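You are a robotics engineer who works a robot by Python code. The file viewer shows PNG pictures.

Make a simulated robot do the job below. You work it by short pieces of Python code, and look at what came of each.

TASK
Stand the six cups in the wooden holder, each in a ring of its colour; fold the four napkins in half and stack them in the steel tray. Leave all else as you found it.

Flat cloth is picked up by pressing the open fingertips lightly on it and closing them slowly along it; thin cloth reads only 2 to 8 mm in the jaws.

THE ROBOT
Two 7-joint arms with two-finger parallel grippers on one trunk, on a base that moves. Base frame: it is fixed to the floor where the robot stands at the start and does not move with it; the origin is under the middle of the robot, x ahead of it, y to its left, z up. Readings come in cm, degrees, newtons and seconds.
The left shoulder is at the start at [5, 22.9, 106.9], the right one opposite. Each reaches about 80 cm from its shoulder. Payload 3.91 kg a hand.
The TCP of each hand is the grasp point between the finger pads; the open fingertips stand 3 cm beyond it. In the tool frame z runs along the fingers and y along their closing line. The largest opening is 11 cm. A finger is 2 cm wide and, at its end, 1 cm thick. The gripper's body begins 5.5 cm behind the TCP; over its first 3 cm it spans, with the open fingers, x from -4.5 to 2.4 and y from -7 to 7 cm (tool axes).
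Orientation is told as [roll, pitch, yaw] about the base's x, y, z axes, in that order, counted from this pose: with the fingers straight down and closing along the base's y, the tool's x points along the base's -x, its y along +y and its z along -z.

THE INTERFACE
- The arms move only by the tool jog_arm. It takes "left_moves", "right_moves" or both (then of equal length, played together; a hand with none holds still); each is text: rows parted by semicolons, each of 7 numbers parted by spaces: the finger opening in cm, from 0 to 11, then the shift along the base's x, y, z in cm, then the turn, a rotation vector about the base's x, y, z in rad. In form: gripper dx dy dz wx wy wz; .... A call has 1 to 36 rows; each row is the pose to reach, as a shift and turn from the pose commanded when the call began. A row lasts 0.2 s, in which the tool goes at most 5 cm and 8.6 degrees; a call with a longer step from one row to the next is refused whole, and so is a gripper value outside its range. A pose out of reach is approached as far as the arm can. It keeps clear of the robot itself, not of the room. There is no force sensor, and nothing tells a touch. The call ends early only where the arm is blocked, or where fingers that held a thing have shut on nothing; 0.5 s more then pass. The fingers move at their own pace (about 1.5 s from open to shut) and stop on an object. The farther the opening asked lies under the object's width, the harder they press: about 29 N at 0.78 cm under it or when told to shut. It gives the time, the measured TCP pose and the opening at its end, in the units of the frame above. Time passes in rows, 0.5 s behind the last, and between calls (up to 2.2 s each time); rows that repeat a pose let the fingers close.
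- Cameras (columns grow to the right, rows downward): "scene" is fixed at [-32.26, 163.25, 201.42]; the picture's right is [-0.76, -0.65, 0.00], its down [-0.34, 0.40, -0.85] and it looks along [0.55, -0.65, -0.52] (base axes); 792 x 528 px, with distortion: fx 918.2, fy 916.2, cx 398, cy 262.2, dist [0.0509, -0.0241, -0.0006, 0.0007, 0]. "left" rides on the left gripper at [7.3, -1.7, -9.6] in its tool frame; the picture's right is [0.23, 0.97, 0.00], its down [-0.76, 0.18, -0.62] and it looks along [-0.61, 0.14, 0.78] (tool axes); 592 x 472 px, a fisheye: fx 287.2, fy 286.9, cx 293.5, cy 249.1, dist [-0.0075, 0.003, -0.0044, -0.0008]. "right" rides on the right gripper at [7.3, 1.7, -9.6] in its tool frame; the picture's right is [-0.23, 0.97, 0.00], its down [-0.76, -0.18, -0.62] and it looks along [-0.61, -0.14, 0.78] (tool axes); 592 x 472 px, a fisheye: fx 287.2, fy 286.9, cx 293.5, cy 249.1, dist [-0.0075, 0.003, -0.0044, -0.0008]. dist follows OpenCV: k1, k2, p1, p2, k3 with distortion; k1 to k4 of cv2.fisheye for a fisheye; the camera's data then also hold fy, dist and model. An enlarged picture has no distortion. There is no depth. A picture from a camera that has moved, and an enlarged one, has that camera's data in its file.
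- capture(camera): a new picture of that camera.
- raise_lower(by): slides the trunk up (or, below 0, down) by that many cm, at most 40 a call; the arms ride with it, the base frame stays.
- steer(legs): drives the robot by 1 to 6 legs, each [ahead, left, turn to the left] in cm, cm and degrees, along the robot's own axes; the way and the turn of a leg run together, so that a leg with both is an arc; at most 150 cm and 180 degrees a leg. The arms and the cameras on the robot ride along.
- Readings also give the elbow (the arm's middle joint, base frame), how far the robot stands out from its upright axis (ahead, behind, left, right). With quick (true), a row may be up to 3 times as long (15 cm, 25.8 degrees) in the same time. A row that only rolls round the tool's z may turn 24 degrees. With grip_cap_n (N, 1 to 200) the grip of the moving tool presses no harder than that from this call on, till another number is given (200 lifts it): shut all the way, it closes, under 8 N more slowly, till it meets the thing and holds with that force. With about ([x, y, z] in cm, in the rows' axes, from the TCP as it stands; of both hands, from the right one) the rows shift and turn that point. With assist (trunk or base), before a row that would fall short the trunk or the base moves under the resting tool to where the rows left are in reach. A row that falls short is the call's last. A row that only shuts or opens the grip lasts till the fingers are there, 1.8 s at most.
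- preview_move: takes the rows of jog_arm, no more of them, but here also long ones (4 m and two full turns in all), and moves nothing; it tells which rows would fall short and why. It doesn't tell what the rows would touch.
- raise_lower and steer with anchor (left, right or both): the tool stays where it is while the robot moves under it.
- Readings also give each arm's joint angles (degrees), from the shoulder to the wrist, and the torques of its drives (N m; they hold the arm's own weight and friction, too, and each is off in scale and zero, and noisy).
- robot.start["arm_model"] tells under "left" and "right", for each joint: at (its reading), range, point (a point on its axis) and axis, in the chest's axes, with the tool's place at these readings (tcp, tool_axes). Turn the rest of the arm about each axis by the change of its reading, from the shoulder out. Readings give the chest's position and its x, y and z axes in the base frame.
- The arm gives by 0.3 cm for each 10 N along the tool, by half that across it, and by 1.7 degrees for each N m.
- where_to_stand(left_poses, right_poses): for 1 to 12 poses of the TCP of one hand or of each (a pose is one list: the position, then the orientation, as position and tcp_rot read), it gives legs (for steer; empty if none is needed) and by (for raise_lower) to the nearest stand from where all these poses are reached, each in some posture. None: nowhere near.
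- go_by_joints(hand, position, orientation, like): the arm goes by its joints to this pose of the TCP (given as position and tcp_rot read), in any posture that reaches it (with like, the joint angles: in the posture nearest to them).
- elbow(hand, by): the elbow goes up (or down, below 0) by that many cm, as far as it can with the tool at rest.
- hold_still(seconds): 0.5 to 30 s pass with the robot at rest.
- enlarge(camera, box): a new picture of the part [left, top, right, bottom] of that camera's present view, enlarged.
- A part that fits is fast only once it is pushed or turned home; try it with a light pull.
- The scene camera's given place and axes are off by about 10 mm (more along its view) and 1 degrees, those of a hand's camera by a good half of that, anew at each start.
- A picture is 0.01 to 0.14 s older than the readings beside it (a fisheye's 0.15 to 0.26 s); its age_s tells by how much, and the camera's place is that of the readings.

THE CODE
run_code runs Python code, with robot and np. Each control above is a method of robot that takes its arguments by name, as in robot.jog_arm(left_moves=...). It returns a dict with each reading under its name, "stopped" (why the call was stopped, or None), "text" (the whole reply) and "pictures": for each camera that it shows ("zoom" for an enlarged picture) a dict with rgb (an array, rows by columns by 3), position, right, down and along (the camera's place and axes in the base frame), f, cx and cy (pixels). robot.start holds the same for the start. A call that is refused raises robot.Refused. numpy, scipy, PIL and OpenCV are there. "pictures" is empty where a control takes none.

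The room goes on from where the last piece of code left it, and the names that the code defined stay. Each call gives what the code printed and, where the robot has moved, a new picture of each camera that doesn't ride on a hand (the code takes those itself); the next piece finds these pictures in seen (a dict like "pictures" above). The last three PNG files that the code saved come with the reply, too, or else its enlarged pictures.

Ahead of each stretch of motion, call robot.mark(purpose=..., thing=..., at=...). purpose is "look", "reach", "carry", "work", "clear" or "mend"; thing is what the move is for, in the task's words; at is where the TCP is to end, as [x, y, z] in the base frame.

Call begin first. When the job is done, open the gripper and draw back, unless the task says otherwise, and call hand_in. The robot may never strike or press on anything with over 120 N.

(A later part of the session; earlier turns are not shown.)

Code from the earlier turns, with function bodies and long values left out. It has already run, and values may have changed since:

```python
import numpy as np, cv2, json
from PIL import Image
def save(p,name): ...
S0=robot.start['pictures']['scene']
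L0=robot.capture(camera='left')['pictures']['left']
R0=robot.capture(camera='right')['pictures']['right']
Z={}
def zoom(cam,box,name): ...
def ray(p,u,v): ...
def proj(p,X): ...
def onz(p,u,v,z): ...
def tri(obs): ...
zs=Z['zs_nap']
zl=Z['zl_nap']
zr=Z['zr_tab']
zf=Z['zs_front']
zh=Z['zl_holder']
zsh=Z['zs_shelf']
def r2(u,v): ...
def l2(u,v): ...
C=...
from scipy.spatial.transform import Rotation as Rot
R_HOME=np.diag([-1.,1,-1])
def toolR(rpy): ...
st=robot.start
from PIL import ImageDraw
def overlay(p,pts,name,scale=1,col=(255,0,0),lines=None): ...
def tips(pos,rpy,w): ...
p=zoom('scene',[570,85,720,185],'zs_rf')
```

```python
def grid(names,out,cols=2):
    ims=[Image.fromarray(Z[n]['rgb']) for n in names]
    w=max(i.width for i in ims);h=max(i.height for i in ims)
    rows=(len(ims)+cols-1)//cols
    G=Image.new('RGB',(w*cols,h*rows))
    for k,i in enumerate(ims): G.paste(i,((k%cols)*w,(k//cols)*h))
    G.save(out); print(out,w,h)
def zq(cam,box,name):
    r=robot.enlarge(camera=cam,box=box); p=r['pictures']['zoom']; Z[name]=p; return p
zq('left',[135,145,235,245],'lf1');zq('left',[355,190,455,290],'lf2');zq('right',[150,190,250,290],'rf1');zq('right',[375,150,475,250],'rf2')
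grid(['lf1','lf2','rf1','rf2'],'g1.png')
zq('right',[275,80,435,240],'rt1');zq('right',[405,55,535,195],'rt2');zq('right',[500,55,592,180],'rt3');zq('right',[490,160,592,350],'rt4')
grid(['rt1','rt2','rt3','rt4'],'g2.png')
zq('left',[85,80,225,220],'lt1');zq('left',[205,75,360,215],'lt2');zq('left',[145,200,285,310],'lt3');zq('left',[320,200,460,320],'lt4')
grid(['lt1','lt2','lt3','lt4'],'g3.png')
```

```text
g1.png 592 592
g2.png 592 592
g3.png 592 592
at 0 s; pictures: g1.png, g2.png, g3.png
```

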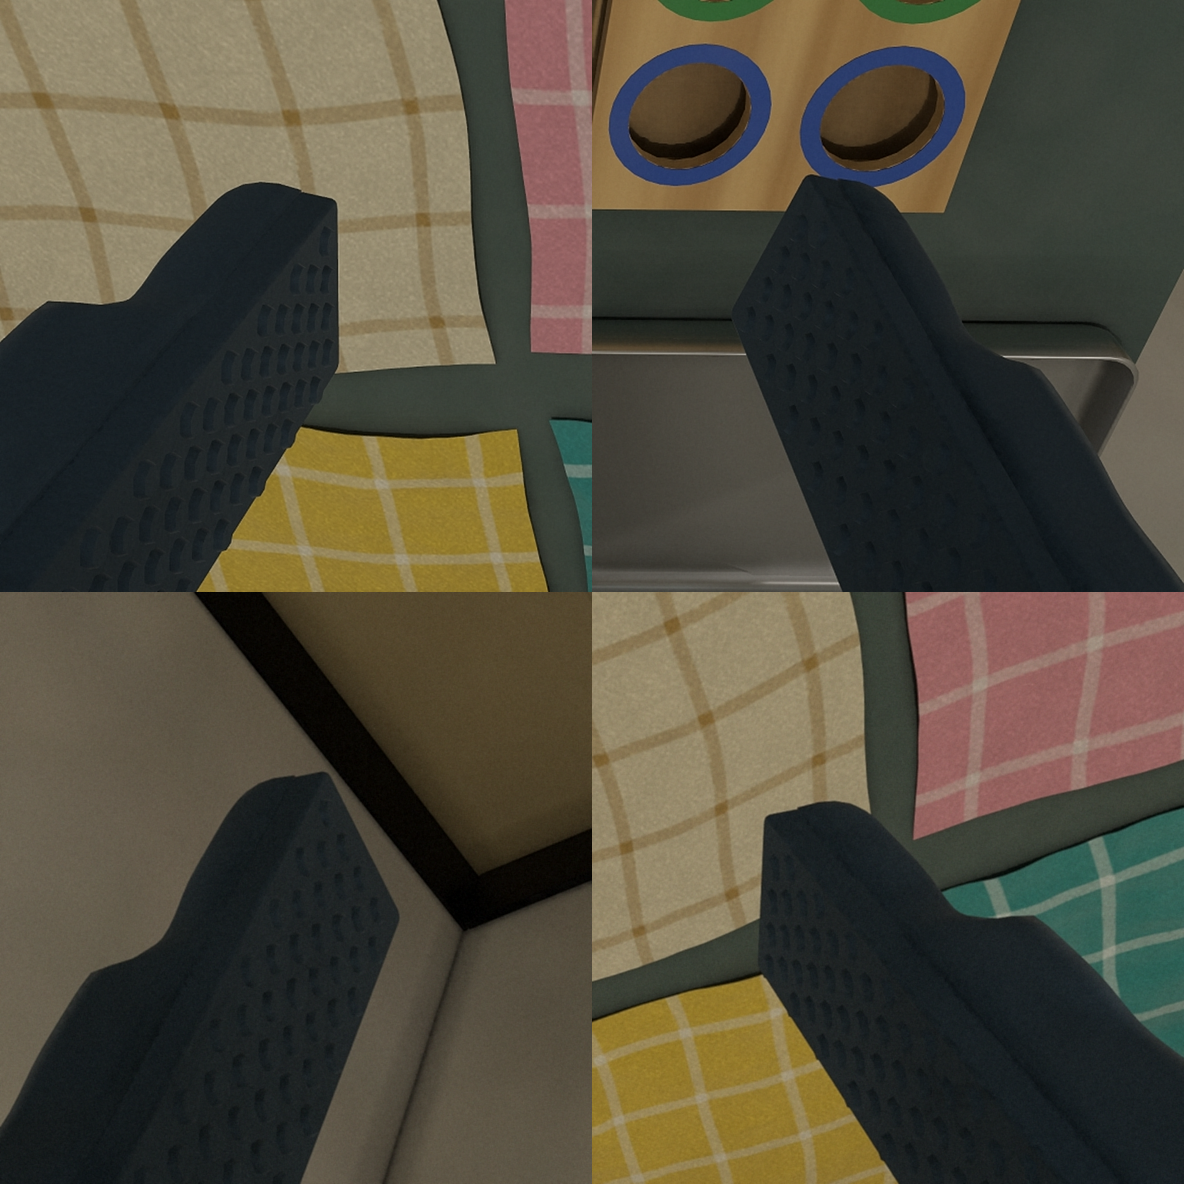

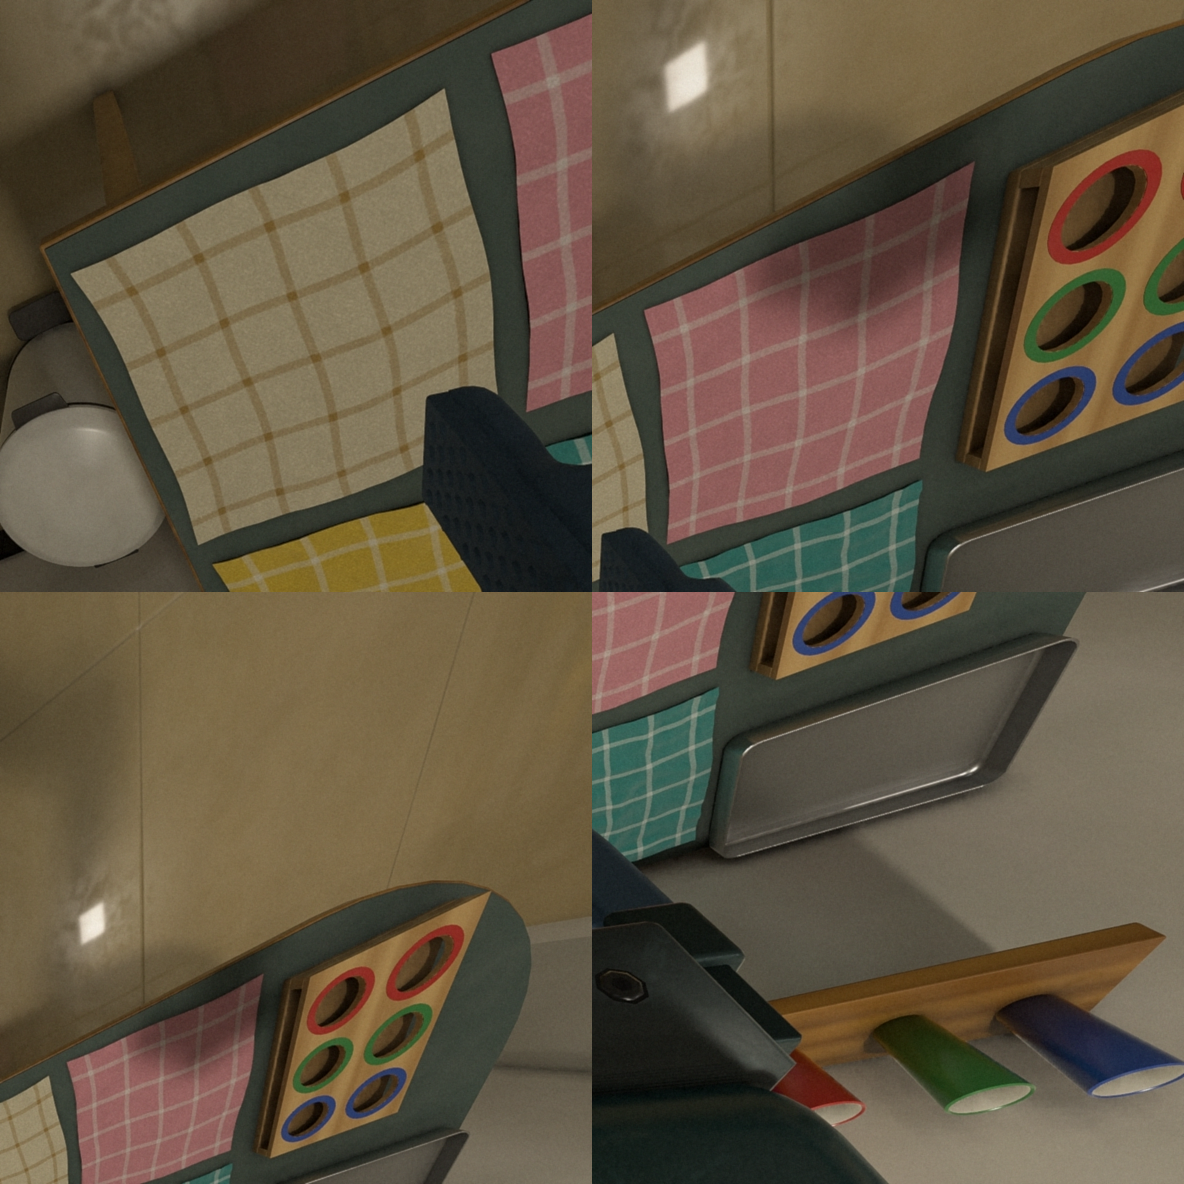

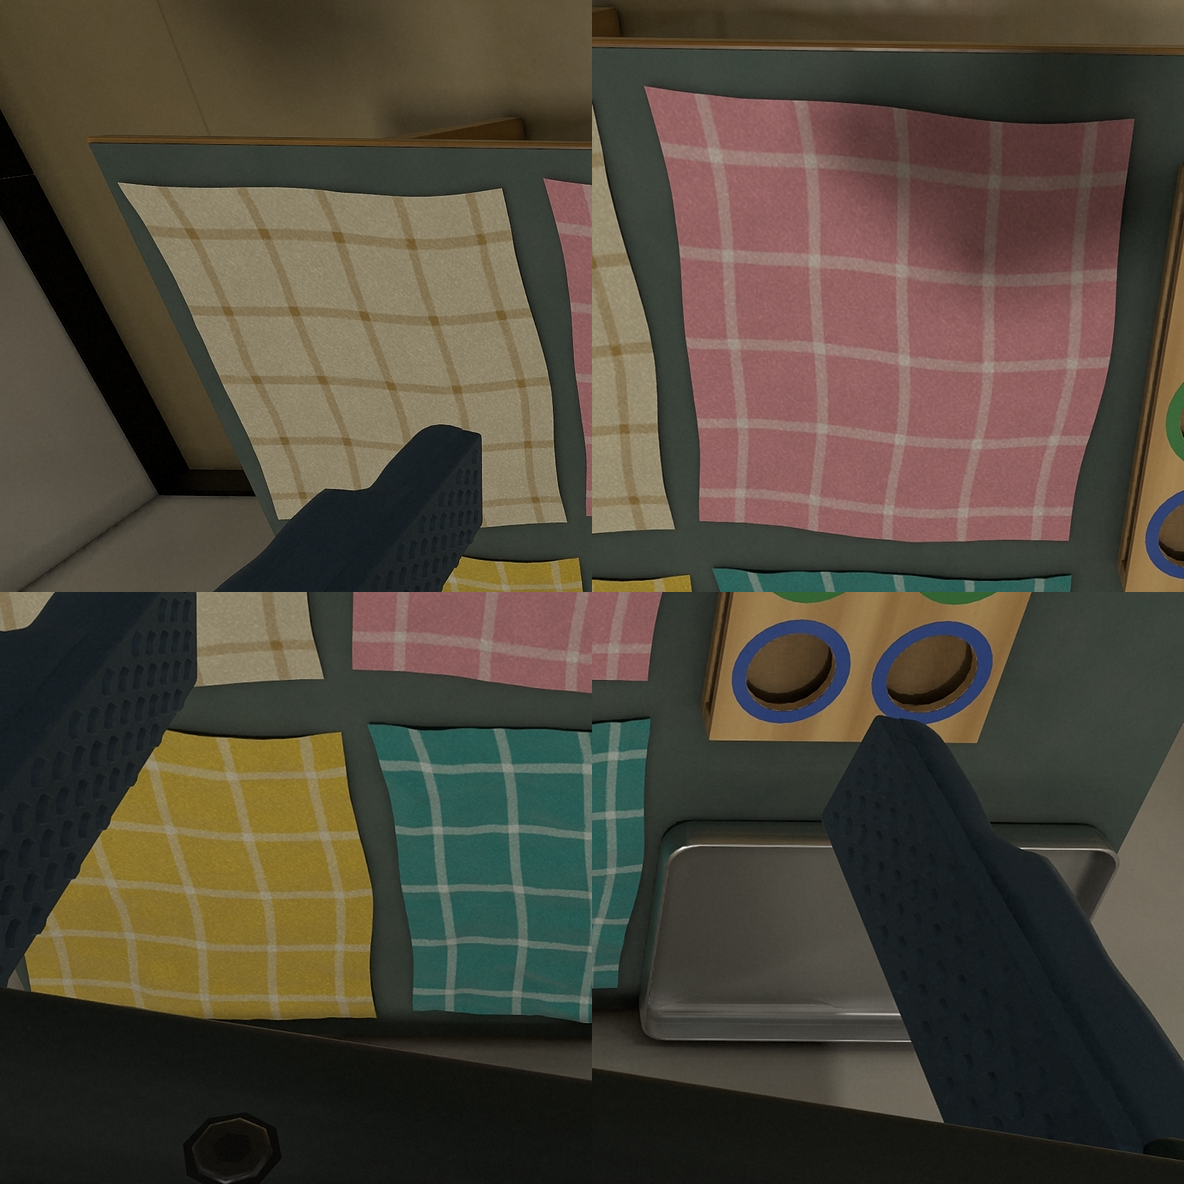

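```python
from scipy.optimize import least_squares
from scipy.sparse import lil_matrix
# tag pictures
STANDS={'L0':(np.array(st['left_position']),toolR(st['left_tcp_rot'])),'R0':(np.array(st['right_position']),toolR(st['right_tcp_rot']))}
def tag(p,cam,stand=None): p['cam']=cam;p['stand']=stand; return p
tag(L0,'left','L0');tag(R0,'right','R0');tag(S0,'scene')
for n,p in Z.items():
    if n.startswith('zs'): tag(p,'scene')
    elif n[0]=='l' or n.startswith('zl'): tag(p,'left','L0')
    else: tag(p,'right','R0')
CAL={'scene':np.zeros(6),'left':np.zeros(6),'right':np.zeros(6)}
SERR={}
def corr(p,cal=None,serr=None):
    cal=cal or CAL; serr=SERR if serr is None else serr
    e=cal[p['cam']]
    Rc=np.stack([p['right'],p['down'],p['along']],1).astype(float)
    U,_,Vt=np.linalg.svd(Rc);Rc=U@Vt
    pos=np.array(p['position'],float)+Rc@e[:3]
    Rc=Rc@Rot.from_rotvec(np.radians(e[3:])).as_matrix()
    s=p.get('stand')
    if s in serr:
        t,_=STANDS[s]; Q=Rot.from_rotvec(np.radians(serr[s][3:])).as_matrix()
        pos=t+Q@(pos-t)+serr[s][:3]; Rc=Q@Rc
    q=dict(p); q.update(position=pos,right=Rc[:,0],down=Rc[:,1],along=Rc[:,2]); return q
g=lambda n,u,v:(Z[n],u%592,v%592)
OBS={
'cream--':[(zs,734,175),g('lt1',118,182),g('rt1',71,273)],
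'cream-+':[(zs,655,310),g('lt1',502,188),g('rt1',444,89)],
'cream++':[(zs,417,242),g('lt1',566,522),g('lf1',496,363)],
'cream+-':[(zs,513,118),g('rt1',198,545),g('lt1',278,519)],
'pink--':[(zs,649,329),g('lt2',644,86),g('rt1',491,53)],
'pink-+':[(zs,540,493),g('lt2',1134,119),g('rt2',974,162)],
'pink++':[g('lt2',1069,541),g('rt2',919,456)],
'pink+-':[(zs,414,255),g('lt2',700,520),g('rf2',914,839)],
'teal--':[(zs,379,244),g('lt3',368,723)],
'teal-+':[g('lt4',650,719),g('rt2',921,480)],
'teal+-':[(zs,166,180),g('lt3',413,1010)],
'teal++':[g('lt4',617,987),g('rt4',696,840)],
'yel--':[(zs,490,113),g('rt1',213,563)],
'yel-+':[(zs,381,235),g('lt3',342,732)],
'yel++':[(zs,173,163),g('lt3',376,1018)],
'yel+-':[(zs,296,55),r2(731,583)],
'hold--':[(zf,735,385),(zh,147,164),g('rt2',1053,166)],
'hold-+':[(zf,660,511),(zh,427,167),g('rt3',491,891)],
'hold++':[(zf,397,411),g('lf2',944,212),g('rt3',398,1111)],
'hold+-':[(zf,486,300),g('lt4',709,740),g('rt2',986,471)],
'tab--':[(zs,755,179),g('lt1',90,142),g('rt1',45,248)],
'floor':[g('lt1',189,470),g('rf1',481,874)],
'shelf-+':[(zsh,263,490),g('rt4',1166,937)],
'shelf-+b':[(zsh,263,509),g('rt4',1138,923)],
}
ZG={k:'nap' for k in OBS if k[:3] in('cre','pin','tea','yel')}
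ZG.update({k:'hold' for k in OBS if k.startswith('hold')})
TOOLOBS=[ # picture,u,v,stand,kind,sx,sy
 (*g('lf1',338,200),'L0','tip',1,-1),(*g('lf1',339,367),'L0','tip',-1,-1),(*g('lf2',807,174),'L0','tip',1,1),(*g('lf2',732,316),'L0','tip',-1,1),
 (*g('rf1',326,771),'R0','tip',1,-1),(*g('rf1',400,917),'R0','tip',-1,-1),(*g('rf2',765,815),'R0','tip',1,1),(*g('rf2',759,968),'R0','tip',-1,1),
 (*l2(216,599),'L0','s2',1,-1),(*l2(391,641),'L0','s1',1,-1),(*l2(823,695),'L0','s1',1,1),(*l2(938,697),'L0','s2',1,1),
 (*r2(266,703),'R0','s2',1,-1),(*r2(388,702),'R0','s1',1,-1),(*r2(815,651),'R0','s1',1,1),(*r2(976,611),'R0','s2',1,1),
 (Z['zs_lf'],378,338,'L0','tip',-1,-1),(Z['zs_lf'],421,353,'L0','tip',1,-1),(Z['zs_lf'],259,468,'L0','tip',1,1),
 (Z['zs_rf'],357,365,'R0','tip',-1,-1),(Z['zs_rf'],401,378,'R0','tip',1,-1),(Z['zs_rf'],267,469,'R0','tip',1,1)]
PTS={}
ZSIG={'nap':0.25,'hold':0.03}
def BA(verbose=True):
    global CAL,SERR,PTS,GEO,ZL
    names=list(OBS); stands=list(STANDS); groups=sorted(set(ZG.values()))
    x0=np.concatenate([CAL['scene'],CAL['left'],CAL['right']]+[SERR.get(s,np.zeros(6)) for s in stands]+[[1,5.5,3,2.4,3.5,6,-6.5]]+[[75.]*len(groups)]+[PTS.get(n,tri(OBS[n])[0]) for n in names])
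    def un(x):
        cal={'scene':x[:6],'left':x[6:12],'right':x[12:18]}; i=18
        se={s:x[i+6*k:i+6*k+6] for k,s in enumerate(stands)}; i+=6*len(stands)
        geo=x[i:i+7]; i+=7; zl_=dict(zip(groups,x[i:i+len(groups)])); i+=len(groups)
        return cal,se,geo,zl_,dict(zip(names,x[i:].reshape(-1,3)))
    def f(x,lab=None):
        cal,se,geo,zl_,P=un(x); r=[]; cache={}
        def cp(p):
            if id(p) not in cache: cache[id(p)]=corr(p,cal,se)
            return cache[id(p)]
        def sig(p): return max(1.3,p['f']/900) if 'model' not in p else 0.7
        for n in names:
            for p,u,v in OBS[n]:
                e=(proj(cp(p),P[n])[0]-[u,v])/sig(p); r+=list(e)
                if lab is not None: lab.append((n,p['cam'],p['stand'],e))
            if n in ZG: r.append((P[n][2]-zl_[ZG[n]])/ZSIG.get(ZG[n],0.1))
            if n.startswith('floor'): r.append(P[n][2]/0.2)
        for p,u,v,s,kind,sx,sy in TOOLOBS:
            q={'tip':[sx*geo[0],sy*geo[1],geo[2]],'s1':[geo[3],sy*geo[4],geo[6]],'s2':[geo[3],sy*geo[5],geo[6]]}[kind]
            t,R=STANDS[s]; Q=Rot.from_rotvec(np.radians(se[s][3:])).as_matrix()
            X=t+Q@R@np.array(q)+se[s][:3]
            e=(proj(cp(p),X)[0]-[u,v])/(sig(p)*1.5); r+=list(e)
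            if lab is not None: lab.append((kind,p['cam'],s,e))
        r+=list(cal['scene']/[1,1,1.5,1,1,1]); r+=list(cal['left']/.5); r+=list(cal['right']/.5)
        for s in stands: r+=list(se[s]/[.22,.22,.22,.25,.25,.25])
        r+=list((geo-[1,5.5,3,2.4,3.5,6,-6.5])/[.08,.05,.08,.3,3,3,2])
        return np.array(r)
    s=least_squares(f,x0,loss='soft_l1',f_scale=2,x_scale='jac')
    CAL,SERR,GEO,ZL,PTS=un(s.x)
    if verbose:
        lab=[];f(s.x,lab)
        print('cost',s.cost,'geo',GEO,ZL)
        for k in CAL: print(k,CAL[k])
        for k in SERR: print(k,SERR[k])
        print([(a,b,c,np.round(e,1).tolist()) for a,b,c,e in lab if np.hypot(*e)>2.2])
BA()
for k in PTS: print(k,PTS[k])
```

```text
cost 11.76834301182522 geo [ 0.96  5.51  3.01  2.26  2.53  4.61 -6.2 ] {'hold': np.float64(79.31308644228983), 'nap': np.float64(75.89108563039802)}
scene [-0.56 -0.37  0.05  0.55  0.49  0.14]
left [ 0.02  0.09 -0.14 -0.18  0.28 -0.34]
right [-0.49 -0.1  -0.26  0.17 -0.29 -0.56]
L0 [-0.09 -0.03  0.15  0.13 -0.1  -0.02]
R0 [ 0.06  0.02 -0.18 -0.25  0.1   0.08]
[]
cream-- [50.42 -1.46 75.94]
cream-+ [44.8  23.12 75.94]
cream++ [68.94 28.98 75.89]
cream+- [74.72  4.35 75.87]
pink-- [43.57 25.77 75.93]
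pink-+ [39.04 50.54 75.92]
pink++ [63.47 55.4  75.81]
pink+- [68.03 30.57 75.72]
teal-- [71.39 31.78 75.91]
teal-+ [66.09 56.43 75.86]
teal+- [95.56 37.35 75.91]
teal++ [90.15 61.98 75.97]
yel-- [76.92  5.4  75.9 ]
yel-+ [72.41 30.3  75.87]
yel++ [97.05 34.74 75.94]
yel+- [101.29   9.75  75.88]
hold-- [40.36 53.69 79.31]
hold-+ [36.65 69.67 79.31]
hold++ [60.98 75.31 79.32]
hold+- [64.72 59.36 79.31]
tab-- [48.56 -2.86 75.5 ]
floor [121.15 -57.5    0.01]
shelf-+ [ 79.46  71.47 107.55]
shelf-+b [ 79.5   71.55 105.95]
at 0 s; pictures: none, as the robot has not moved
```

```python
def ortho(p,z,x0,x1,y0,y1,ppc=10,name=None,gridstep=5):
    # top view: up=+x, left=+y
    xs=np.arange(x1,x0,-1/ppc); ys=np.arange(y1,y0,-1/ppc)
    X,Y=np.meshgrid(xs,ys,indexing='ij')
    uv=proj(corr(p),np.stack([X.ravel(),Y.ravel(),np.full(X.size,z)],1)).astype(np.float32)
    im=cv2.remap(p['rgb'],uv[:,0].reshape(X.shape),uv[:,1].reshape(X.shape),cv2.INTER_CUBIC)
    if name:
        I=Image.fromarray(im); d=ImageDraw.Draw(I)
        for x in range(int(np.ceil(x0/gridstep)*gridstep),int(x1)+1,gridstep):
            d.text((0,(x1-x)*ppc-5),str(x),fill=(255,255,0))
            for y in range(int(np.ceil(y0/gridstep)*gridstep),int(y1)+1,gridstep):
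                u,v=(y1-y)*ppc,(x1-x)*ppc; d.line([u-2,v,u+2,v],fill=(255,255,255)); d.line([u,v-2,u,v+2],fill=(255,255,255))
        for y in range(int(np.ceil(y0/gridstep)*gridstep),int(y1)+1,gridstep): d.text(((y1-y)*ppc-5,0),str(y),fill=(255,255,0))
        I.save(name)
    return im
ortho(S0,75.8,25,110,-10,110,9,'o1.png')
# shelf
c=corr(zsh)
for n,(u,v) in {'-+':(263,490),'++':(108,444),'--':(684,127),'+-?':(588,105)}.items(): print(n,onz(c,u,v,107.55))
zq('scene',[205,215,295,295],'zs_c1');zq('scene',[280,145,385,250],'zs_c2')
for n in('zs_c1','zs_c2'): tag(Z[n],'scene'); save(Z[n],n+'.png')
```

```text
-+ [ 79.45  71.47 107.55]
++ [ 91.94  74.42 107.55]
-- [ 93.67   9.44 107.55]
+-? [103.01  11.39 107.55]
at 0 s; pictures: o1.png, zs_c1.png, zs_c2.png
```

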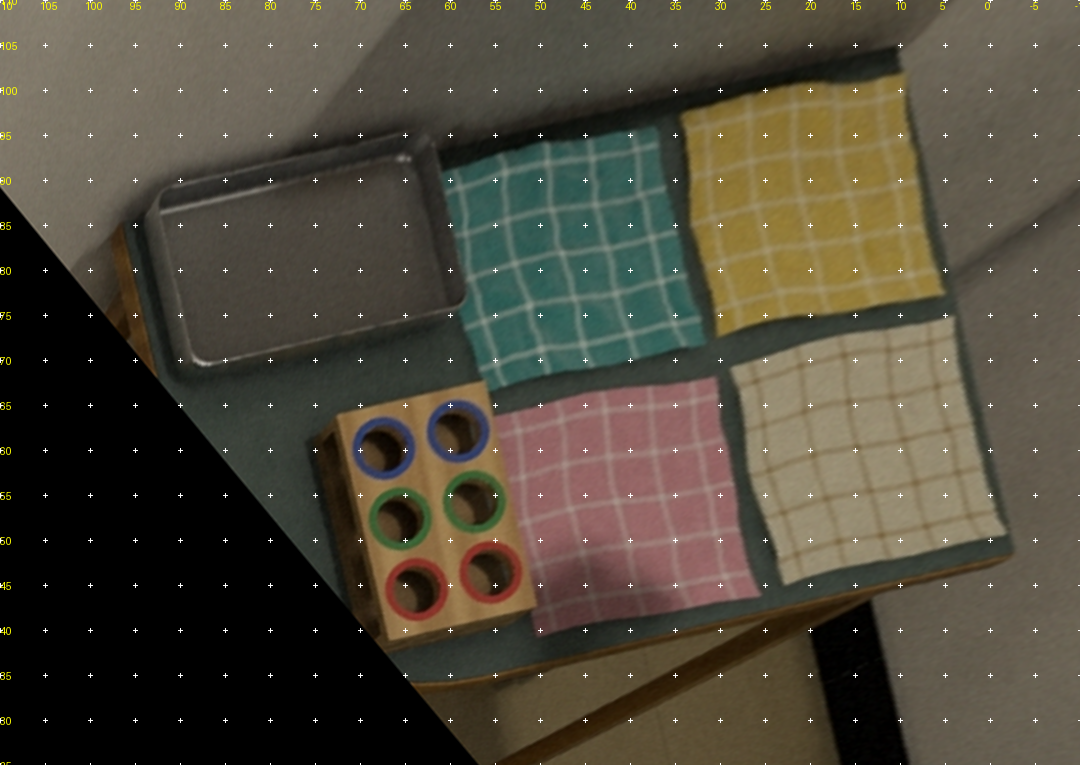

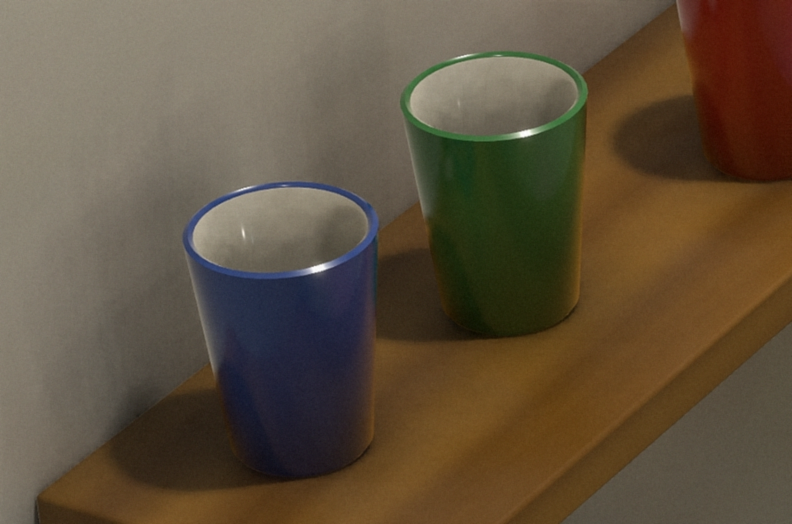

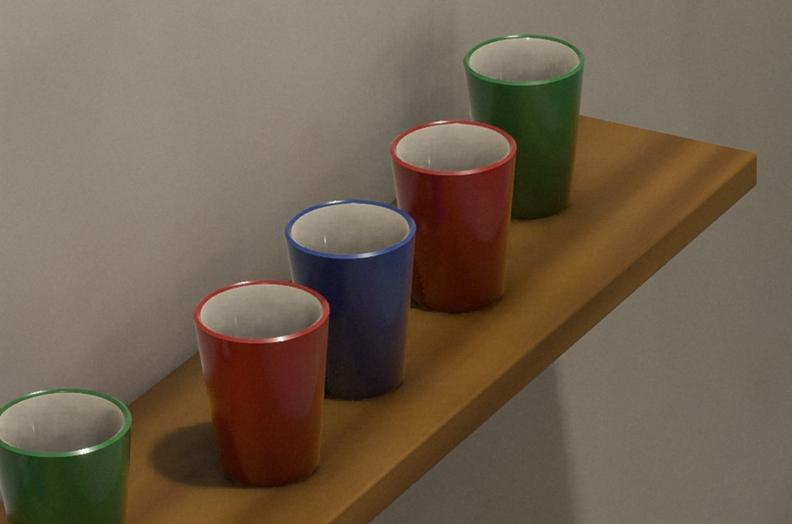

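```python
c1=corr(Z['zs_c1']);c2=corr(Z['zs_c2'])
CUPOBS={'b1':(c1,183,379,182,279,477,231,374),'g1':(c1,401,588,51,142,337,443,579),'r1':(c2,194,330,280,344,488,None,319),'b2':(c2,285,417,199,259,400,None,403),'r2':(c2,390,517,120,175,312,None,505),'g2':(c2,463,585,34,86,218,None,571)}
th=np.linspace(0,2*np.pi,360)
def circ(c,r,z,n=None):
    t=th if n is None else np.linspace(0,2*np.pi,n)
    return np.stack([c[0]+r*np.cos(t),c[1]+r*np.sin(t),np.full_like(t,z)],1)
ZSH=107.55
def f(x):
    R,r,h=x[:3]; res=[]
    for k,(n,o) in enumerate(CUPOBS.items()):
        c=x[3+2*k:5+2*k]; a=proj(o[0],circ(c,R,ZSH+h)); b=proj(o[0],circ(c,r,ZSH))
        res+=[a[:,0].min()-o[1],a[:,0].max()-o[2],a[:,1].min()-o[3],a[:,1].max()-o[4],b[:,1].max()-o[5]]
        if o[6]: res.append((b[:,0].min()-o[6])/2)
        res.append((b[:,0].max()-o[7])/2)
    return res
s=least_squares(f,[2.8,2,8,88,68,90,58,92,48,94,38,96,28,98,18])
print(s.x[:3],s.cost); CUPS={n:s.x[3+2*k:5+2*k] for k,n in enumerate(CUPOBS)}; print(CUPS)
# rings
def ringfit(p,z,x0,x1,y0,y1,ppc=20):
    im=ortho(p,z,x0,x1,y0,y1,ppc); hsv=cv2.cvtColor(im,cv2.COLOR_RGB2HSV).astype(int)
    H,S,V=hsv[...,0],hsv[...,1],hsv[...,2]
    ms={'r':((H<6)|(H>172))&(S>130)&(V>70),'g':(H>48)&(H<78)&(S>100)&(V>45),'b':(H>105)&(H<125)&(S>100)&(V>60)}
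    out=[]
    for k,m in ms.items():
        cs,_=cv2.findContours(m.astype(np.uint8),cv2.RETR_EXTERNAL,cv2.CHAIN_APPROX_NONE)
        for c in cs:
            if cv2.contourArea(cv2.convexHull(c))<20*ppc*ppc or cv2.contourArea(cv2.convexHull(c))>50*ppc*ppc: continue
            h=cv2.convexHull(c); (u,v),(a,b),_=cv2.fitEllipse(h)
            out.append((k,np.array([x1-v/ppc,y1-u/ppc]),round(a/ppc,2),round(b/ppc,2)))
    return out,im
for p in (zh,zf,Z['rt3']):
    o,im=ringfit(p,79.31,34,67,52,78); print(o)
ortho(zh,79.31,34,67,52,78,25,'o1.png')
```

```text
[2.81 2.07 7.17] 6.003185309421277
{'b1': array([88.49, 67.35]), 'g1': array([89.64, 57.84]), 'r1': array([90.26, 45.93]), 'b2': array([92.79, 37.98]), 'r2': array([94.95, 29.14]), 'g2': array([98.86, 20.1 ])}
[('r', array([42.15, 66.76]), 6.7, 6.73), ('r', array([44.01, 58.75]), 6.71, 6.72), ('g', array([49.76, 68.51]), 6.66, 6.7), ('g', array([51.62, 60.51]), 6.67, 6.68), ('b', array([57.38, 70.26]), 6.67, 6.7), ('b', array([59.23, 62.26]), 6.66, 6.67)]
[('r', array([42.34, 66.57]), 6.62, 6.64), ('r', array([44.19, 58.56]), 6.59, 6.64), ('g', array([49.97, 68.33]), 6.55, 6.6), ('g', array([51.81, 60.33]), 6.51, 6.59), ('b', array([57.59, 70.1 ]), 6.55, 6.6), ('b', array([59.42, 62.1 ]), 6.52, 6.6)]
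[('r', array([42.15, 66.78]), 6.47, 6.64), ('r', array([43.99, 58.79]), 6.47, 6.62), ('g', array([49.75, 68.53]), 6.33, 6.57), ('g', array([51.6 , 60.53]), 6.31, 6.54), ('b', array([57.36, 70.26]), 6.31, 6.56), ('b', array([59.21, 62.28]), 6.27, 6.5)]
at 0 s; pictures: o1.png
```

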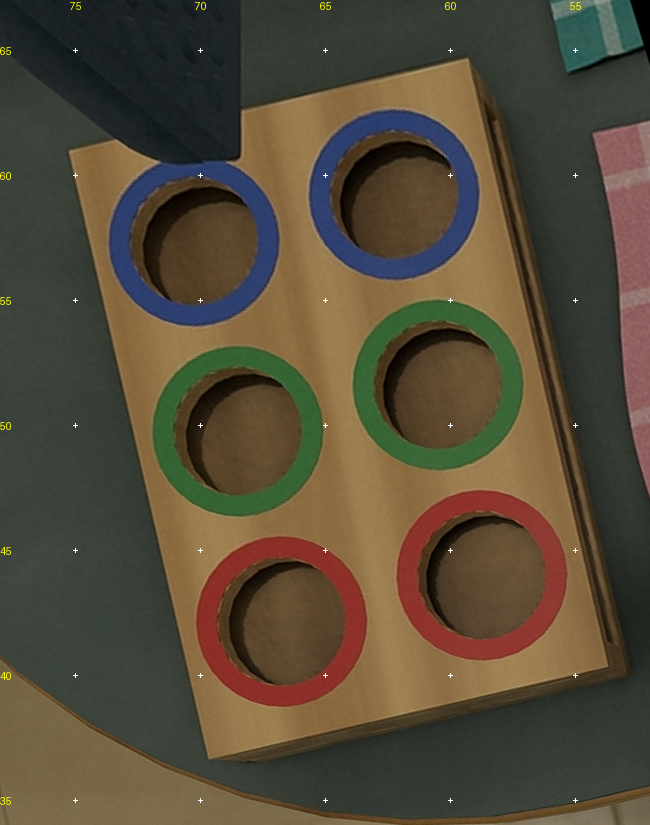

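```python
tag(zq('scene',[440,300,792,528],'zs_body'),'scene'); save(Z['zs_body'],'a.png')
tag(zq('right',[150,0,400,120],'r_body'),'right','R0'); save(Z['r_body'],'b.png')
tag(zq('scene',[560,20,792,400],'zs_body2'),'scene'); save(Z['zs_body2'],'c.png')
A=np.radians(13.1); U=np.array([np.cos(A),np.sin(A),0]); V=np.array([-np.sin(A),np.cos(A),0])
def T(p): p=np.array(p,float); return np.array([p[:2]@U[:2],p[:2]@V[:2]]+([p[2]] if len(p)>2 else []))
def B(u,v,z): return u*U+v*V+np.array([0,0,z])
for k in PTS: print(k,T(PTS[k]))
for k in CUPS: print(k,T(CUPS[k]))
```

```text
cream-- [ 48.77 -12.85  75.94]
cream-+ [48.88 12.36 75.94]
cream++ [73.71 12.6  75.89]
cream+- [ 73.76 -12.7   75.87]
pink-- [48.28 15.22 75.93]
pink-+ [49.48 40.37 75.92]
pink++ [74.37 39.57 75.81]
pink+- [73.19 14.36 75.72]
teal-- [76.73 14.78 75.91]
teal-+ [77.16 39.98 75.86]
teal+- [101.54  14.72  75.91]
teal++ [101.85  39.94  75.97]
yel-- [ 76.14 -12.18  75.9 ]
yel-+ [77.39 13.1  75.87]
yel++ [102.4   11.84  75.94]
yel+- [100.87 -13.46  75.88]
hold-- [51.48 43.14 79.31]
hold-+ [51.49 59.55 79.31]
hold++ [76.46 59.53 79.32]
hold+- [76.49 43.15 79.31]
tab-- [ 46.64 -13.79  75.5 ]
floor [104.97 -83.47   0.01]
shelf-+ [ 93.59  51.6  107.55]
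shelf-+b [ 93.65  51.67 105.95]
b1 [101.45  45.54]
g1 [100.42  36.02]
r1 [98.32 24.27]
b2 [98.98 15.96]
r2 [99.08  6.86]
g2 [100.84  -2.83]
at 0 s; pictures: a.png, b.png, c.png
```

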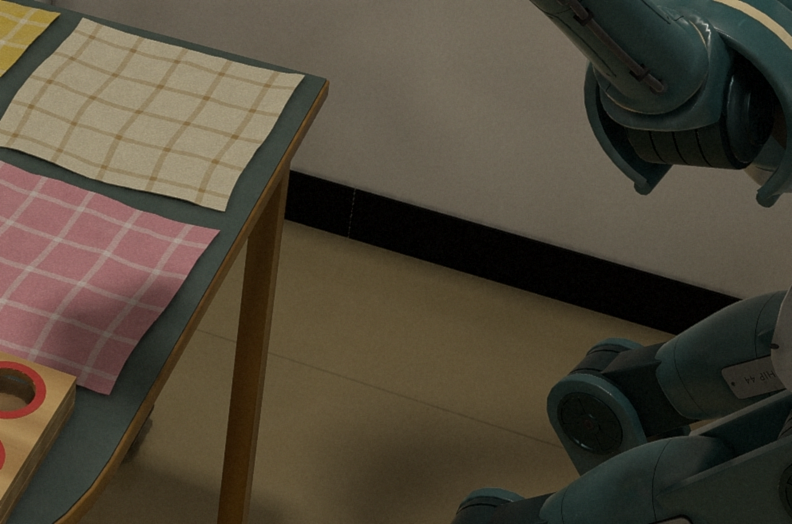

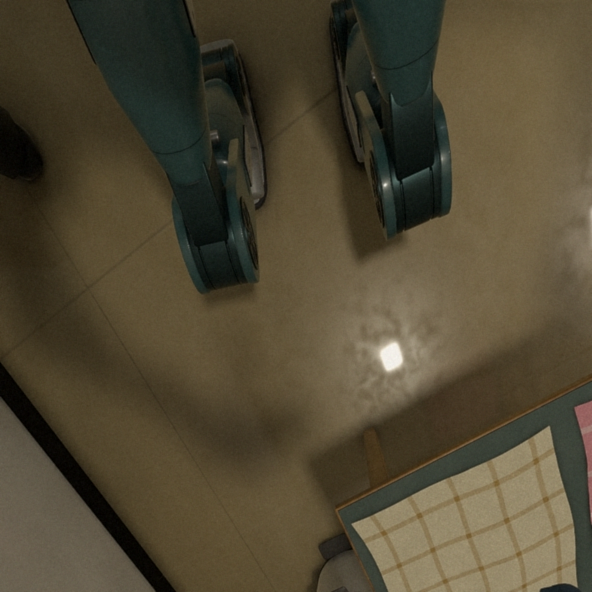

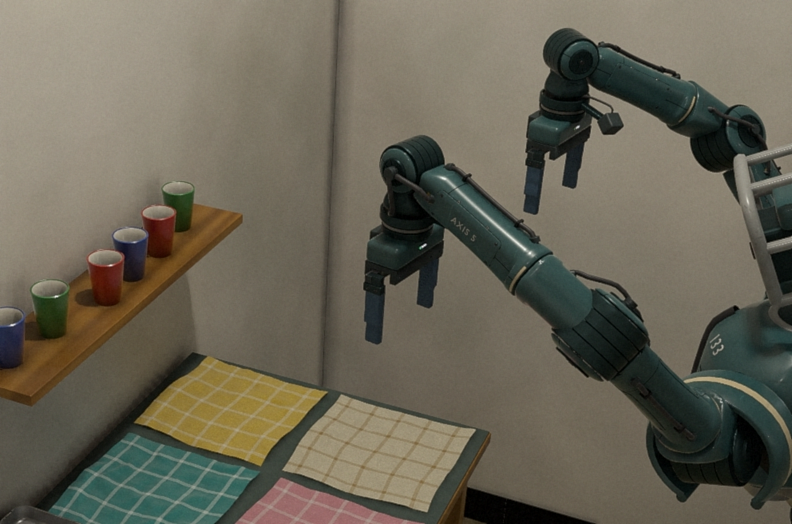

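```python
cb=corr(Z['zs_body']);rb=corr(Z['r_body'])
print('knee',tri([(cb,585,420),(rb,247,235)]))
print('leg foot',T(onz(rb,372,430,0)),T(onz(corr(Z['lt1']),520,118,0)))
print('toe',onz(rb,255,208,0),onz(rb,360,165,0), 'heel',onz(rb,220,40,0))
tag(zq('scene',[130,440,280,528],'zs_leg'),'scene'); save(Z['zs_leg'],'a.png')
tag(zq('left',[330,0,592,200],'l_leg'),'left','L0'); save(Z['l_leg'],'b.png')
ortho(L0,75.5,20,110,-15,110,8,'o1.png')
for h in('left','right'):
    m=st['arm_model'][h]; P=np.array(m['point']); print(h,[round(np.linalg.norm(P[i+1]-P[i]),2) for i in range(6)],np.linalg.norm(P[3]-P[1]),np.linalg.norm(P[5]-P[3]),np.linalg.norm(np.array(m['tcp'])-P[5]))
```

```text
knee (array([16.73, -9.81, 41.74]), [0.3, 0.3])
leg foot [48.98 -7.44  0.  ] [48.29 -6.89  0.  ]
toe [  5.42 -12.48   0.  ] [ 4.6  10.02  0.  ] heel [-15.13 -11.51   0.  ]
left [np.float64(6.44), np.float64(9.3), np.float64(21.79), np.float64(9.8), np.float64(20.4), np.float64(5.5)] 31.066087619782447 30.067026790156685 19.0006131480013
right [np.float64(6.44), np.float64(9.3), np.float64(21.79), np.float64(9.81), np.float64(20.4), np.float64(5.5)] 31.063513967354048 30.06958762603837 19.000526308499982
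at 0 s; pictures: a.png, b.png, o1.png
```

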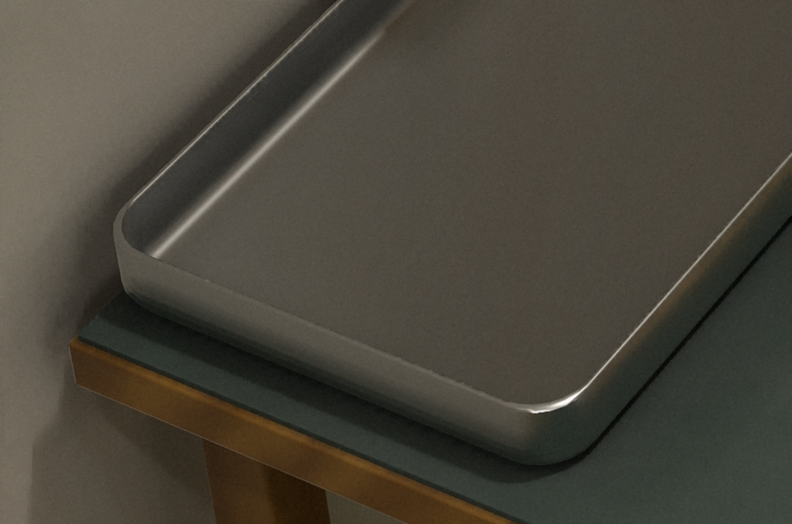

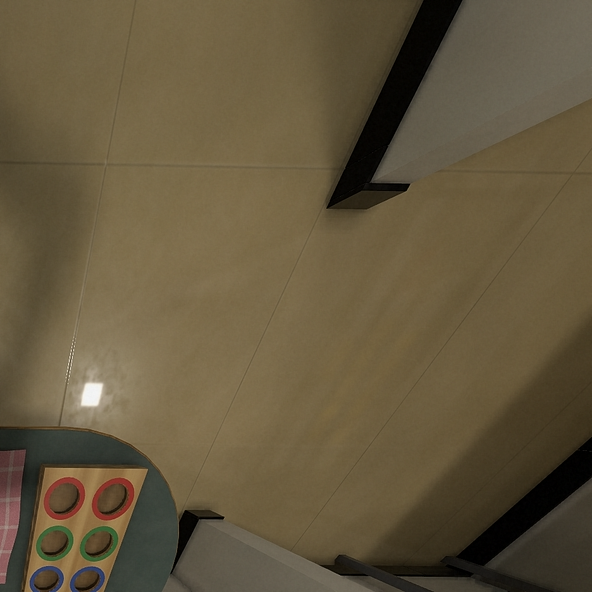

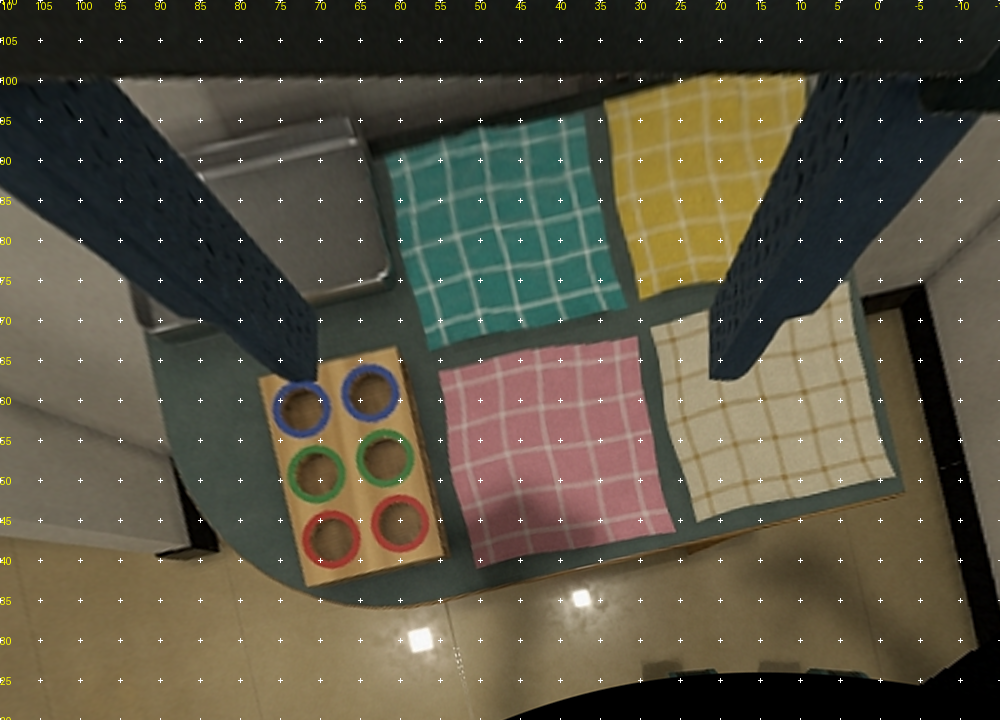

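```python
cs=corr(S0)
def ony(p,u,v,y):
    o,d=ray(p,u,v); return o+d*(y-o[1])/d[1]
for uv in [(791,390),(791,410),(791,428),(760,432),(735,262),(748,245)]: print(uv,ony(cs,*uv,0),ony(cs,*uv,-10),ony(cs,*uv,10))
# tray: fit rounded rectangle rim in table frame
czl=corr(Z['zs_leg']); czf=corr(zf); clt=corr(Z['lt4']); crt=corr(Z['rt4'])
print('table far-left corner',T(onz(czl,76,338,75.5)),T(onz(czl,500,518,75.5)))
for z in (78,78.5,79):
    print(z)
    print(' scene left rim',T(onz(czl,200,283,z)),T(onz(czl,450,387,z)),' near rim',T(onz(czl,620,348,z)),T(onz(czl,780,168,z)),' far rim',T(onz(czl,160,172,z)),T(onz(czl,320,18,z)),' right rim',T(onz(czf,290,227,z)),T(onz(czf,380,259,z)))
    print(' left cam near rim',T(onz(clt,710-592,845-592,z)),T(onz(clt,1080-592,849-592,z)),'far',T(onz(clt,700-592,1039-592,z)),T(onz(clt,890-592,1041-592,z)),'right',T(onz(clt,664-592,880-592,z)),T(onz(clt,643-592,1010-592,z)))
    print(' right cam near',T(onz(crt,790-592,729-592,z)),T(onz(crt,1040-592,648-592,z)),'far',T(onz(crt,760-592,851-592,z)),T(onz(crt,970-592,790-592,z)),'left',T(onz(crt,1066-592,668-592,z)),T(onz(crt,1012-592,765-592,z)))
```

```text
(791, 390) [ 1.15  0.   84.72] [  3.16 -10.    77.57] [-0.86 10.   91.88]
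(791, 410) [ 0.16 -0.   80.09] [  2.1  -10.    72.65] [-1.79 10.   87.53]
(791, 428) [-0.75  0.   75.85] [  1.14 -10.    68.14] [-2.64 10.   83.55]
(760, 432) [ 4.74  0.   71.65] [  6.97 -10.    63.7 ] [ 2.51 10.   79.61]
(735, 262) [ 17.18  -0.   108.56] [ 20.17 -10.   102.86] [ 14.19  10.   114.26]
(748, 245) [ 15.48   0.   113.05] [ 18.37 -10.   107.63] [ 12.6   10.   118.48]
table far-left corner [105.01  74.53  75.5 ] [86.6  74.68 75.5 ]
78
 scene left rim [100.9   72.29  78.  ] [90.04 72.4  78.  ]  near rim [85.88 68.24 78.  ] [85.81 58.2  78.  ]  far rim [105.77  68.47  78.  ] [105.74  59.16  78.  ]  right rim [99.99 41.04 78.  ] [89.45 41.23 78.  ]
 left cam near rim [85.72 44.7  78.  ] [85.77 69.83 78.  ] far [105.53  46.67  78.  ] [105.58  61.88  78.  ] right [88.87 41.93 78.  ] [102.19  41.79  78.  ]
 right cam near [85.4 47.  78. ] [85.89 69.61 78.  ] far [106.06  47.09  78.  ] [105.85  70.16  78.  ] left [90.01 73.28 78.  ] [103.38  73.43  78.  ]
78.5
 scene left rim [100.51  72.67  78.5 ] [89.71 72.78 78.5 ]  near rim [85.55 68.64 78.5 ] [85.49 58.63 78.5 ]  far rim [105.36  68.87  78.5 ] [105.34  59.6   78.5 ]  right rim [99.61 41.55 78.5 ] [89.11 41.74 78.5 ]
 left cam near rim [85.32 44.56 78.5 ] [85.37 69.46 78.5 ] far [104.95  46.52  78.5 ] [105.    61.58  78.5 ] right [88.44 41.82 78.5 ] [101.63  41.68  78.5 ]
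 right cam near [84.95 46.55 78.5 ] [85.43 68.97 78.5 ] far [105.44  46.64  78.5 ] [105.23  69.51  78.5 ] left [89.52 72.6  78.5 ] [102.78  72.75  78.5 ]
79
 scene left rim [100.13  73.05  79.  ] [89.37 73.16 79.  ]  near rim [85.23 69.04 79.  ] [85.17 59.07 79.  ]  far rim [104.96  69.27  79.  ] [104.93  60.03  79.  ]  right rim [99.23 42.05 79.  ] [88.78 42.25 79.  ]
 left cam near rim [84.92 44.42 79.  ] [84.97 69.09 79.  ] far [104.36  46.36  79.  ] [104.41  61.28  79.  ] right [88.02 41.71 79.  ] [101.08  41.57  79.  ]
 right cam near [84.51 46.1  79.  ] [84.98 68.32 79.  ] far [104.81  46.19  79.  ] [104.6   68.86  79.  ] left [89.03 71.92 79.  ] [102.18  72.07  79.  ]
at 0 s; pictures: none, as the robot has not moved
```

```python
AM=st['arm_model']
def rotm(a,t):
    K=np.array([[0,-a[2],a[1]],[a[2],0,-a[0]],[-a[1],a[0],0]]); return np.eye(3)+np.sin(t)*K+(1-np.cos(t))*K@K
ARM={}
for h in('left','right'):
    m=AM[h]; ax=np.array(m['axis'],float); ax/=np.linalg.norm(ax,axis=1)[:,None]
    Rt=np.array(m['tool_axes']).T; U_,_,Vt=np.linalg.svd(Rt)
    ARM[h]=dict(q0=np.array(m['at']),P=np.array(m['point']),ax=ax,tcp=np.array(m['tcp']),R=U_@Vt,rng=np.array(m['range']))
def fk(h,q):
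    a=ARM[h]; R=np.eye(3); t=np.zeros(3); pts=[];axs=[]
    for i in range(7):
        p=R@a['P'][i]+t; w=R@a['ax'][i]; pts.append(p);axs.append(w)
        Q=rotm(w,np.radians(q[i]-a['q0'][i])); R=Q@R; t=Q@(t-p)+p
    return R@a['tcp']+t,R@a['R'],np.array(pts),np.array(axs)
print(fk('left',st['left_joint angles'])[:2], toolR(st['left_tcp_rot']))
print(np.round(fk('left',np.zeros(7))[2],1),np.round(fk('left',np.zeros(7))[3],2))
print(np.round(fk('right',np.zeros(7))[2],1),np.round(fk('right',np.zeros(7))[3],2))
def ik(h,p,R,q0,it=60,center=0.0):
    q=np.array(q0,float); a=ARM[h]; lo,hi=a['rng'].T
    for _ in range(it):
        t,Rt,P,W=fk(h,q); e=np.concatenate([p-t,20*Rot.from_matrix(R@Rt.T).as_rotvec()])
        if np.linalg.norm(e)<0.02 and center==0: break
        J=np.vstack([np.cross(W,t-P).T,20*W.T])
        free=np.ones(7)
        for _2 in range(3):
            Jf=J*free; Jp=Jf.T@np.linalg.inv(Jf@Jf.T+1.0*np.eye(6)); dq=Jp@e
            if center: dq+=free*((np.eye(7)-Jp@Jf)@(-center*((q-(lo+hi)/2)/((hi-lo)/2))**3))
            bad=((q<=lo)&(dq<0))|((q>=hi)&(dq>0))
            if not bad.any(): break
            free[bad]=0
        s=min(1,0.3/max(1e-9,np.abs(dq).max())); q=np.clip(q+np.degrees(dq*s),lo,hi)
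    t,Rt,P,W=fk(h,q)
    return q,np.linalg.norm(p-t)+20*np.linalg.norm(Rot.from_matrix(R@Rt.T).as_rotvec()),P
RA=Rot.from_euler('z',A).as_matrix()
def HR(tilt,yaw,spin=0):
    # table-frame tool rotation: fingers lean forward by tilt along direction yaw; spin about the fingers first
    return Rot.from_euler('z',yaw,degrees=True).as_matrix()@Rot.from_euler('y',-tilt,degrees=True).as_matrix()@Rot.from_euler('z',spin,degrees=True).as_matrix()@R_HOME
print(HR(45,0)[:,2])
rng=np.random.default_rng(0)
def sols(h,p,R,stand,n=14):
    ub,vb,hd,zc=stand; Rb=Rot.from_euler('z',hd,degrees=True).as_matrix(); o=np.array([ub,vb,zc])
    out=[]; lo,hi=ARM[h]['rng'].T
    for k in range(n):
        q,e,P=ik(h,Rb.T@(np.array(p)-o),Rb.T@R,rng.uniform(lo*.7+hi*.3,lo*.3+hi*.7),it=50,center=0.1)
        if e<0.3: out.append((round(float(np.minimum(q-lo,hi-q).min())),np.round(q),np.round(Rb@P[3]+o),np.round(Rb@P[5]+o)))
    out.sort(key=lambda x:-x[0]); return out
stand=(32,39,0,112)
KP=[('left','b1',(101.4,45.5,112),HR(45,-10)),('left','r1',(98.3,24.3,112),HR(45,-30)),('right','g2',(100.8,-2.8,112),HR(45,-10)),('right','b2',(99,16,112),HR(45,10)),
('left','blue',(71.8,55.4,83),HR(45,-30)),('left','red',(56.2,55.4,83),HR(45,-45)),('right','blue',(71.8,47.2,83),HR(45,45)),('right','red',(56.2,47.2,83),HR(45,60)),
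('left','pink',(61.3,37.4,78.5),HR(0,0,-90)),('right','pink',(61.3,17.4,78.5),HR(0,0,90)),('left','teal',(89.3,37.4,78.5),HR(0,0,-90)),('right','teal',(89.3,17.4,78.5),HR(0,0,90)),
('left','tray1',(99.5,67,89),HR(45,0,-90)),('right','tray1',(99.5,47,89),HR(45,0,90)),('left','tray2',(89.5,67,80),HR(25,0,-90)),('right','tray2',(89.5,47,80),HR(25,0,90))]
for h,n,p,R in KP:
    s=sols(h,p,R,stand,8); print(h,n,len(s),s[0] if s else None)
```

```text
(array([42.13, 40.59, 15.2 ]), array([[-1.  , -0.  , -0.01],
       [-0.  ,  1.  , -0.01],
       [ 0.01, -0.01, -1.  ]])) [[-1.   -0.   -0.01]
 [-0.    1.   -0.  ]
 [ 0.01 -0.   -1.  ]]
[[  5.   16.5   0. ]
 [  5.   22.9   0. ]
 [  5.   22.9  -9.3]
 [  7.   22.9 -31. ]
 [  5.   22.9 -40.6]
 [  5.   22.9 -61. ]
 [  5.   22.9 -66.5]] [[ 0. -1.  0.]
 [ 1.  0. -0.]
 [ 0.  0.  1.]
 [ 0. -1. -0.]
 [ 0.  0.  1.]
 [-0. -1.  0.]
 [-0. -0.  1.]]
[[  5.  -16.5   0. ]
 [  5.  -22.9   0. ]
 [  5.  -22.9  -9.3]
 [  7.  -22.9 -31. ]
 [  5.  -22.9 -40.6]
 [  5.  -22.9 -61. ]
 [  5.  -22.9 -66.5]] [[ 0. -1.  0.]
 [-1.  0.  0.]
 [-0. -0. -1.]
 [-0. -1.  0.]
 [-0. -0. -1.]
 [ 0. -1. -0.]
 [-0.  0. -1.]]
[ 0.71  0.   -0.71]
left b1 6 (34, array([ 112.,   14., -104.,   60.,  -96.,   57., -138.]), array([ 66.,  68., 123.]), array([ 88.,  48., 125.]))
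left r1 5 (5, array([ 97., -18., -62.,  30.,  58., -65.,  17.]), array([ 66.,  51., 117.]), array([ 87.,  31., 125.]))
right g2 8 (44, array([ 93.,  45., -67.,  60.,  62., -71.,  22.]), array([ 60.,  -5., 114.]), array([ 88.,  -0., 125.]))
right b2 8 (43, array([ 93.,  38., -68.,  76.,  66., -72.,  26.]), array([ 63.,  -2., 114.]), array([ 86.,  14., 125.]))
left blue 8 (11, array([ -4.,  31., -16., 133.,  28., -71.,   5.]), array([37., 77., 85.]), array([60., 62., 96.]))
left red 0 None
right blue 6 (30, array([ 40.,  17., -72., 114.,  18., -70.,  38.]), array([57.,  9., 89.]), array([62., 38., 96.]))
right red 3 (11, array([-13.,   1., -51., 133.,  -0., -80., -13.]), array([31., 17., 82.]), array([49., 36., 96.]))
left pink 2 (28, array([ 67.,  13., -97., 112.,  65., -87.,  11.]), array([ 65.,  67., 100.]), array([61., 37., 97.]))
right pink 7 (12, array([ 35.,  59., -63., 132.,  56., -91., -23.]), array([48., -9., 98.]), array([61., 17., 97.]))
left teal 5 (15, array([ 70.,  -8., -75.,  34.,  64., -83., -49.]), array([ 66.,  56., 102.]), array([89., 37., 98.]))
right teal 7 (39, array([ 75.,  29., -91.,  62.,  82., -76., -56.]), array([ 64.,   3., 105.]), array([89., 17., 98.]))
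left tray1 6 (62, array([ 67.,  42., -70.,  77.,  44., -53., -49.]), array([ 60.,  81., 103.]), array([ 86.,  67., 102.]))
right tray1 6 (11, array([  79.,  -12.,  -91.,   40., -138.,   59.,  157.]), array([ 66.,  25., 106.]), array([ 86.,  47., 102.]))
left tray2 6 (48, array([ 54.,  46., -64.,  87.,  51., -67., -51.]), array([56., 83., 99.]), array([81., 67., 97.]))
right tray2 6 (16, array([ 70.,  -7., -86.,  54.,  47., -72., -23.]), array([ 66.,  22., 102.]), array([81., 47., 97.]))
at 0 s; pictures: none, as the robot has not moved
```

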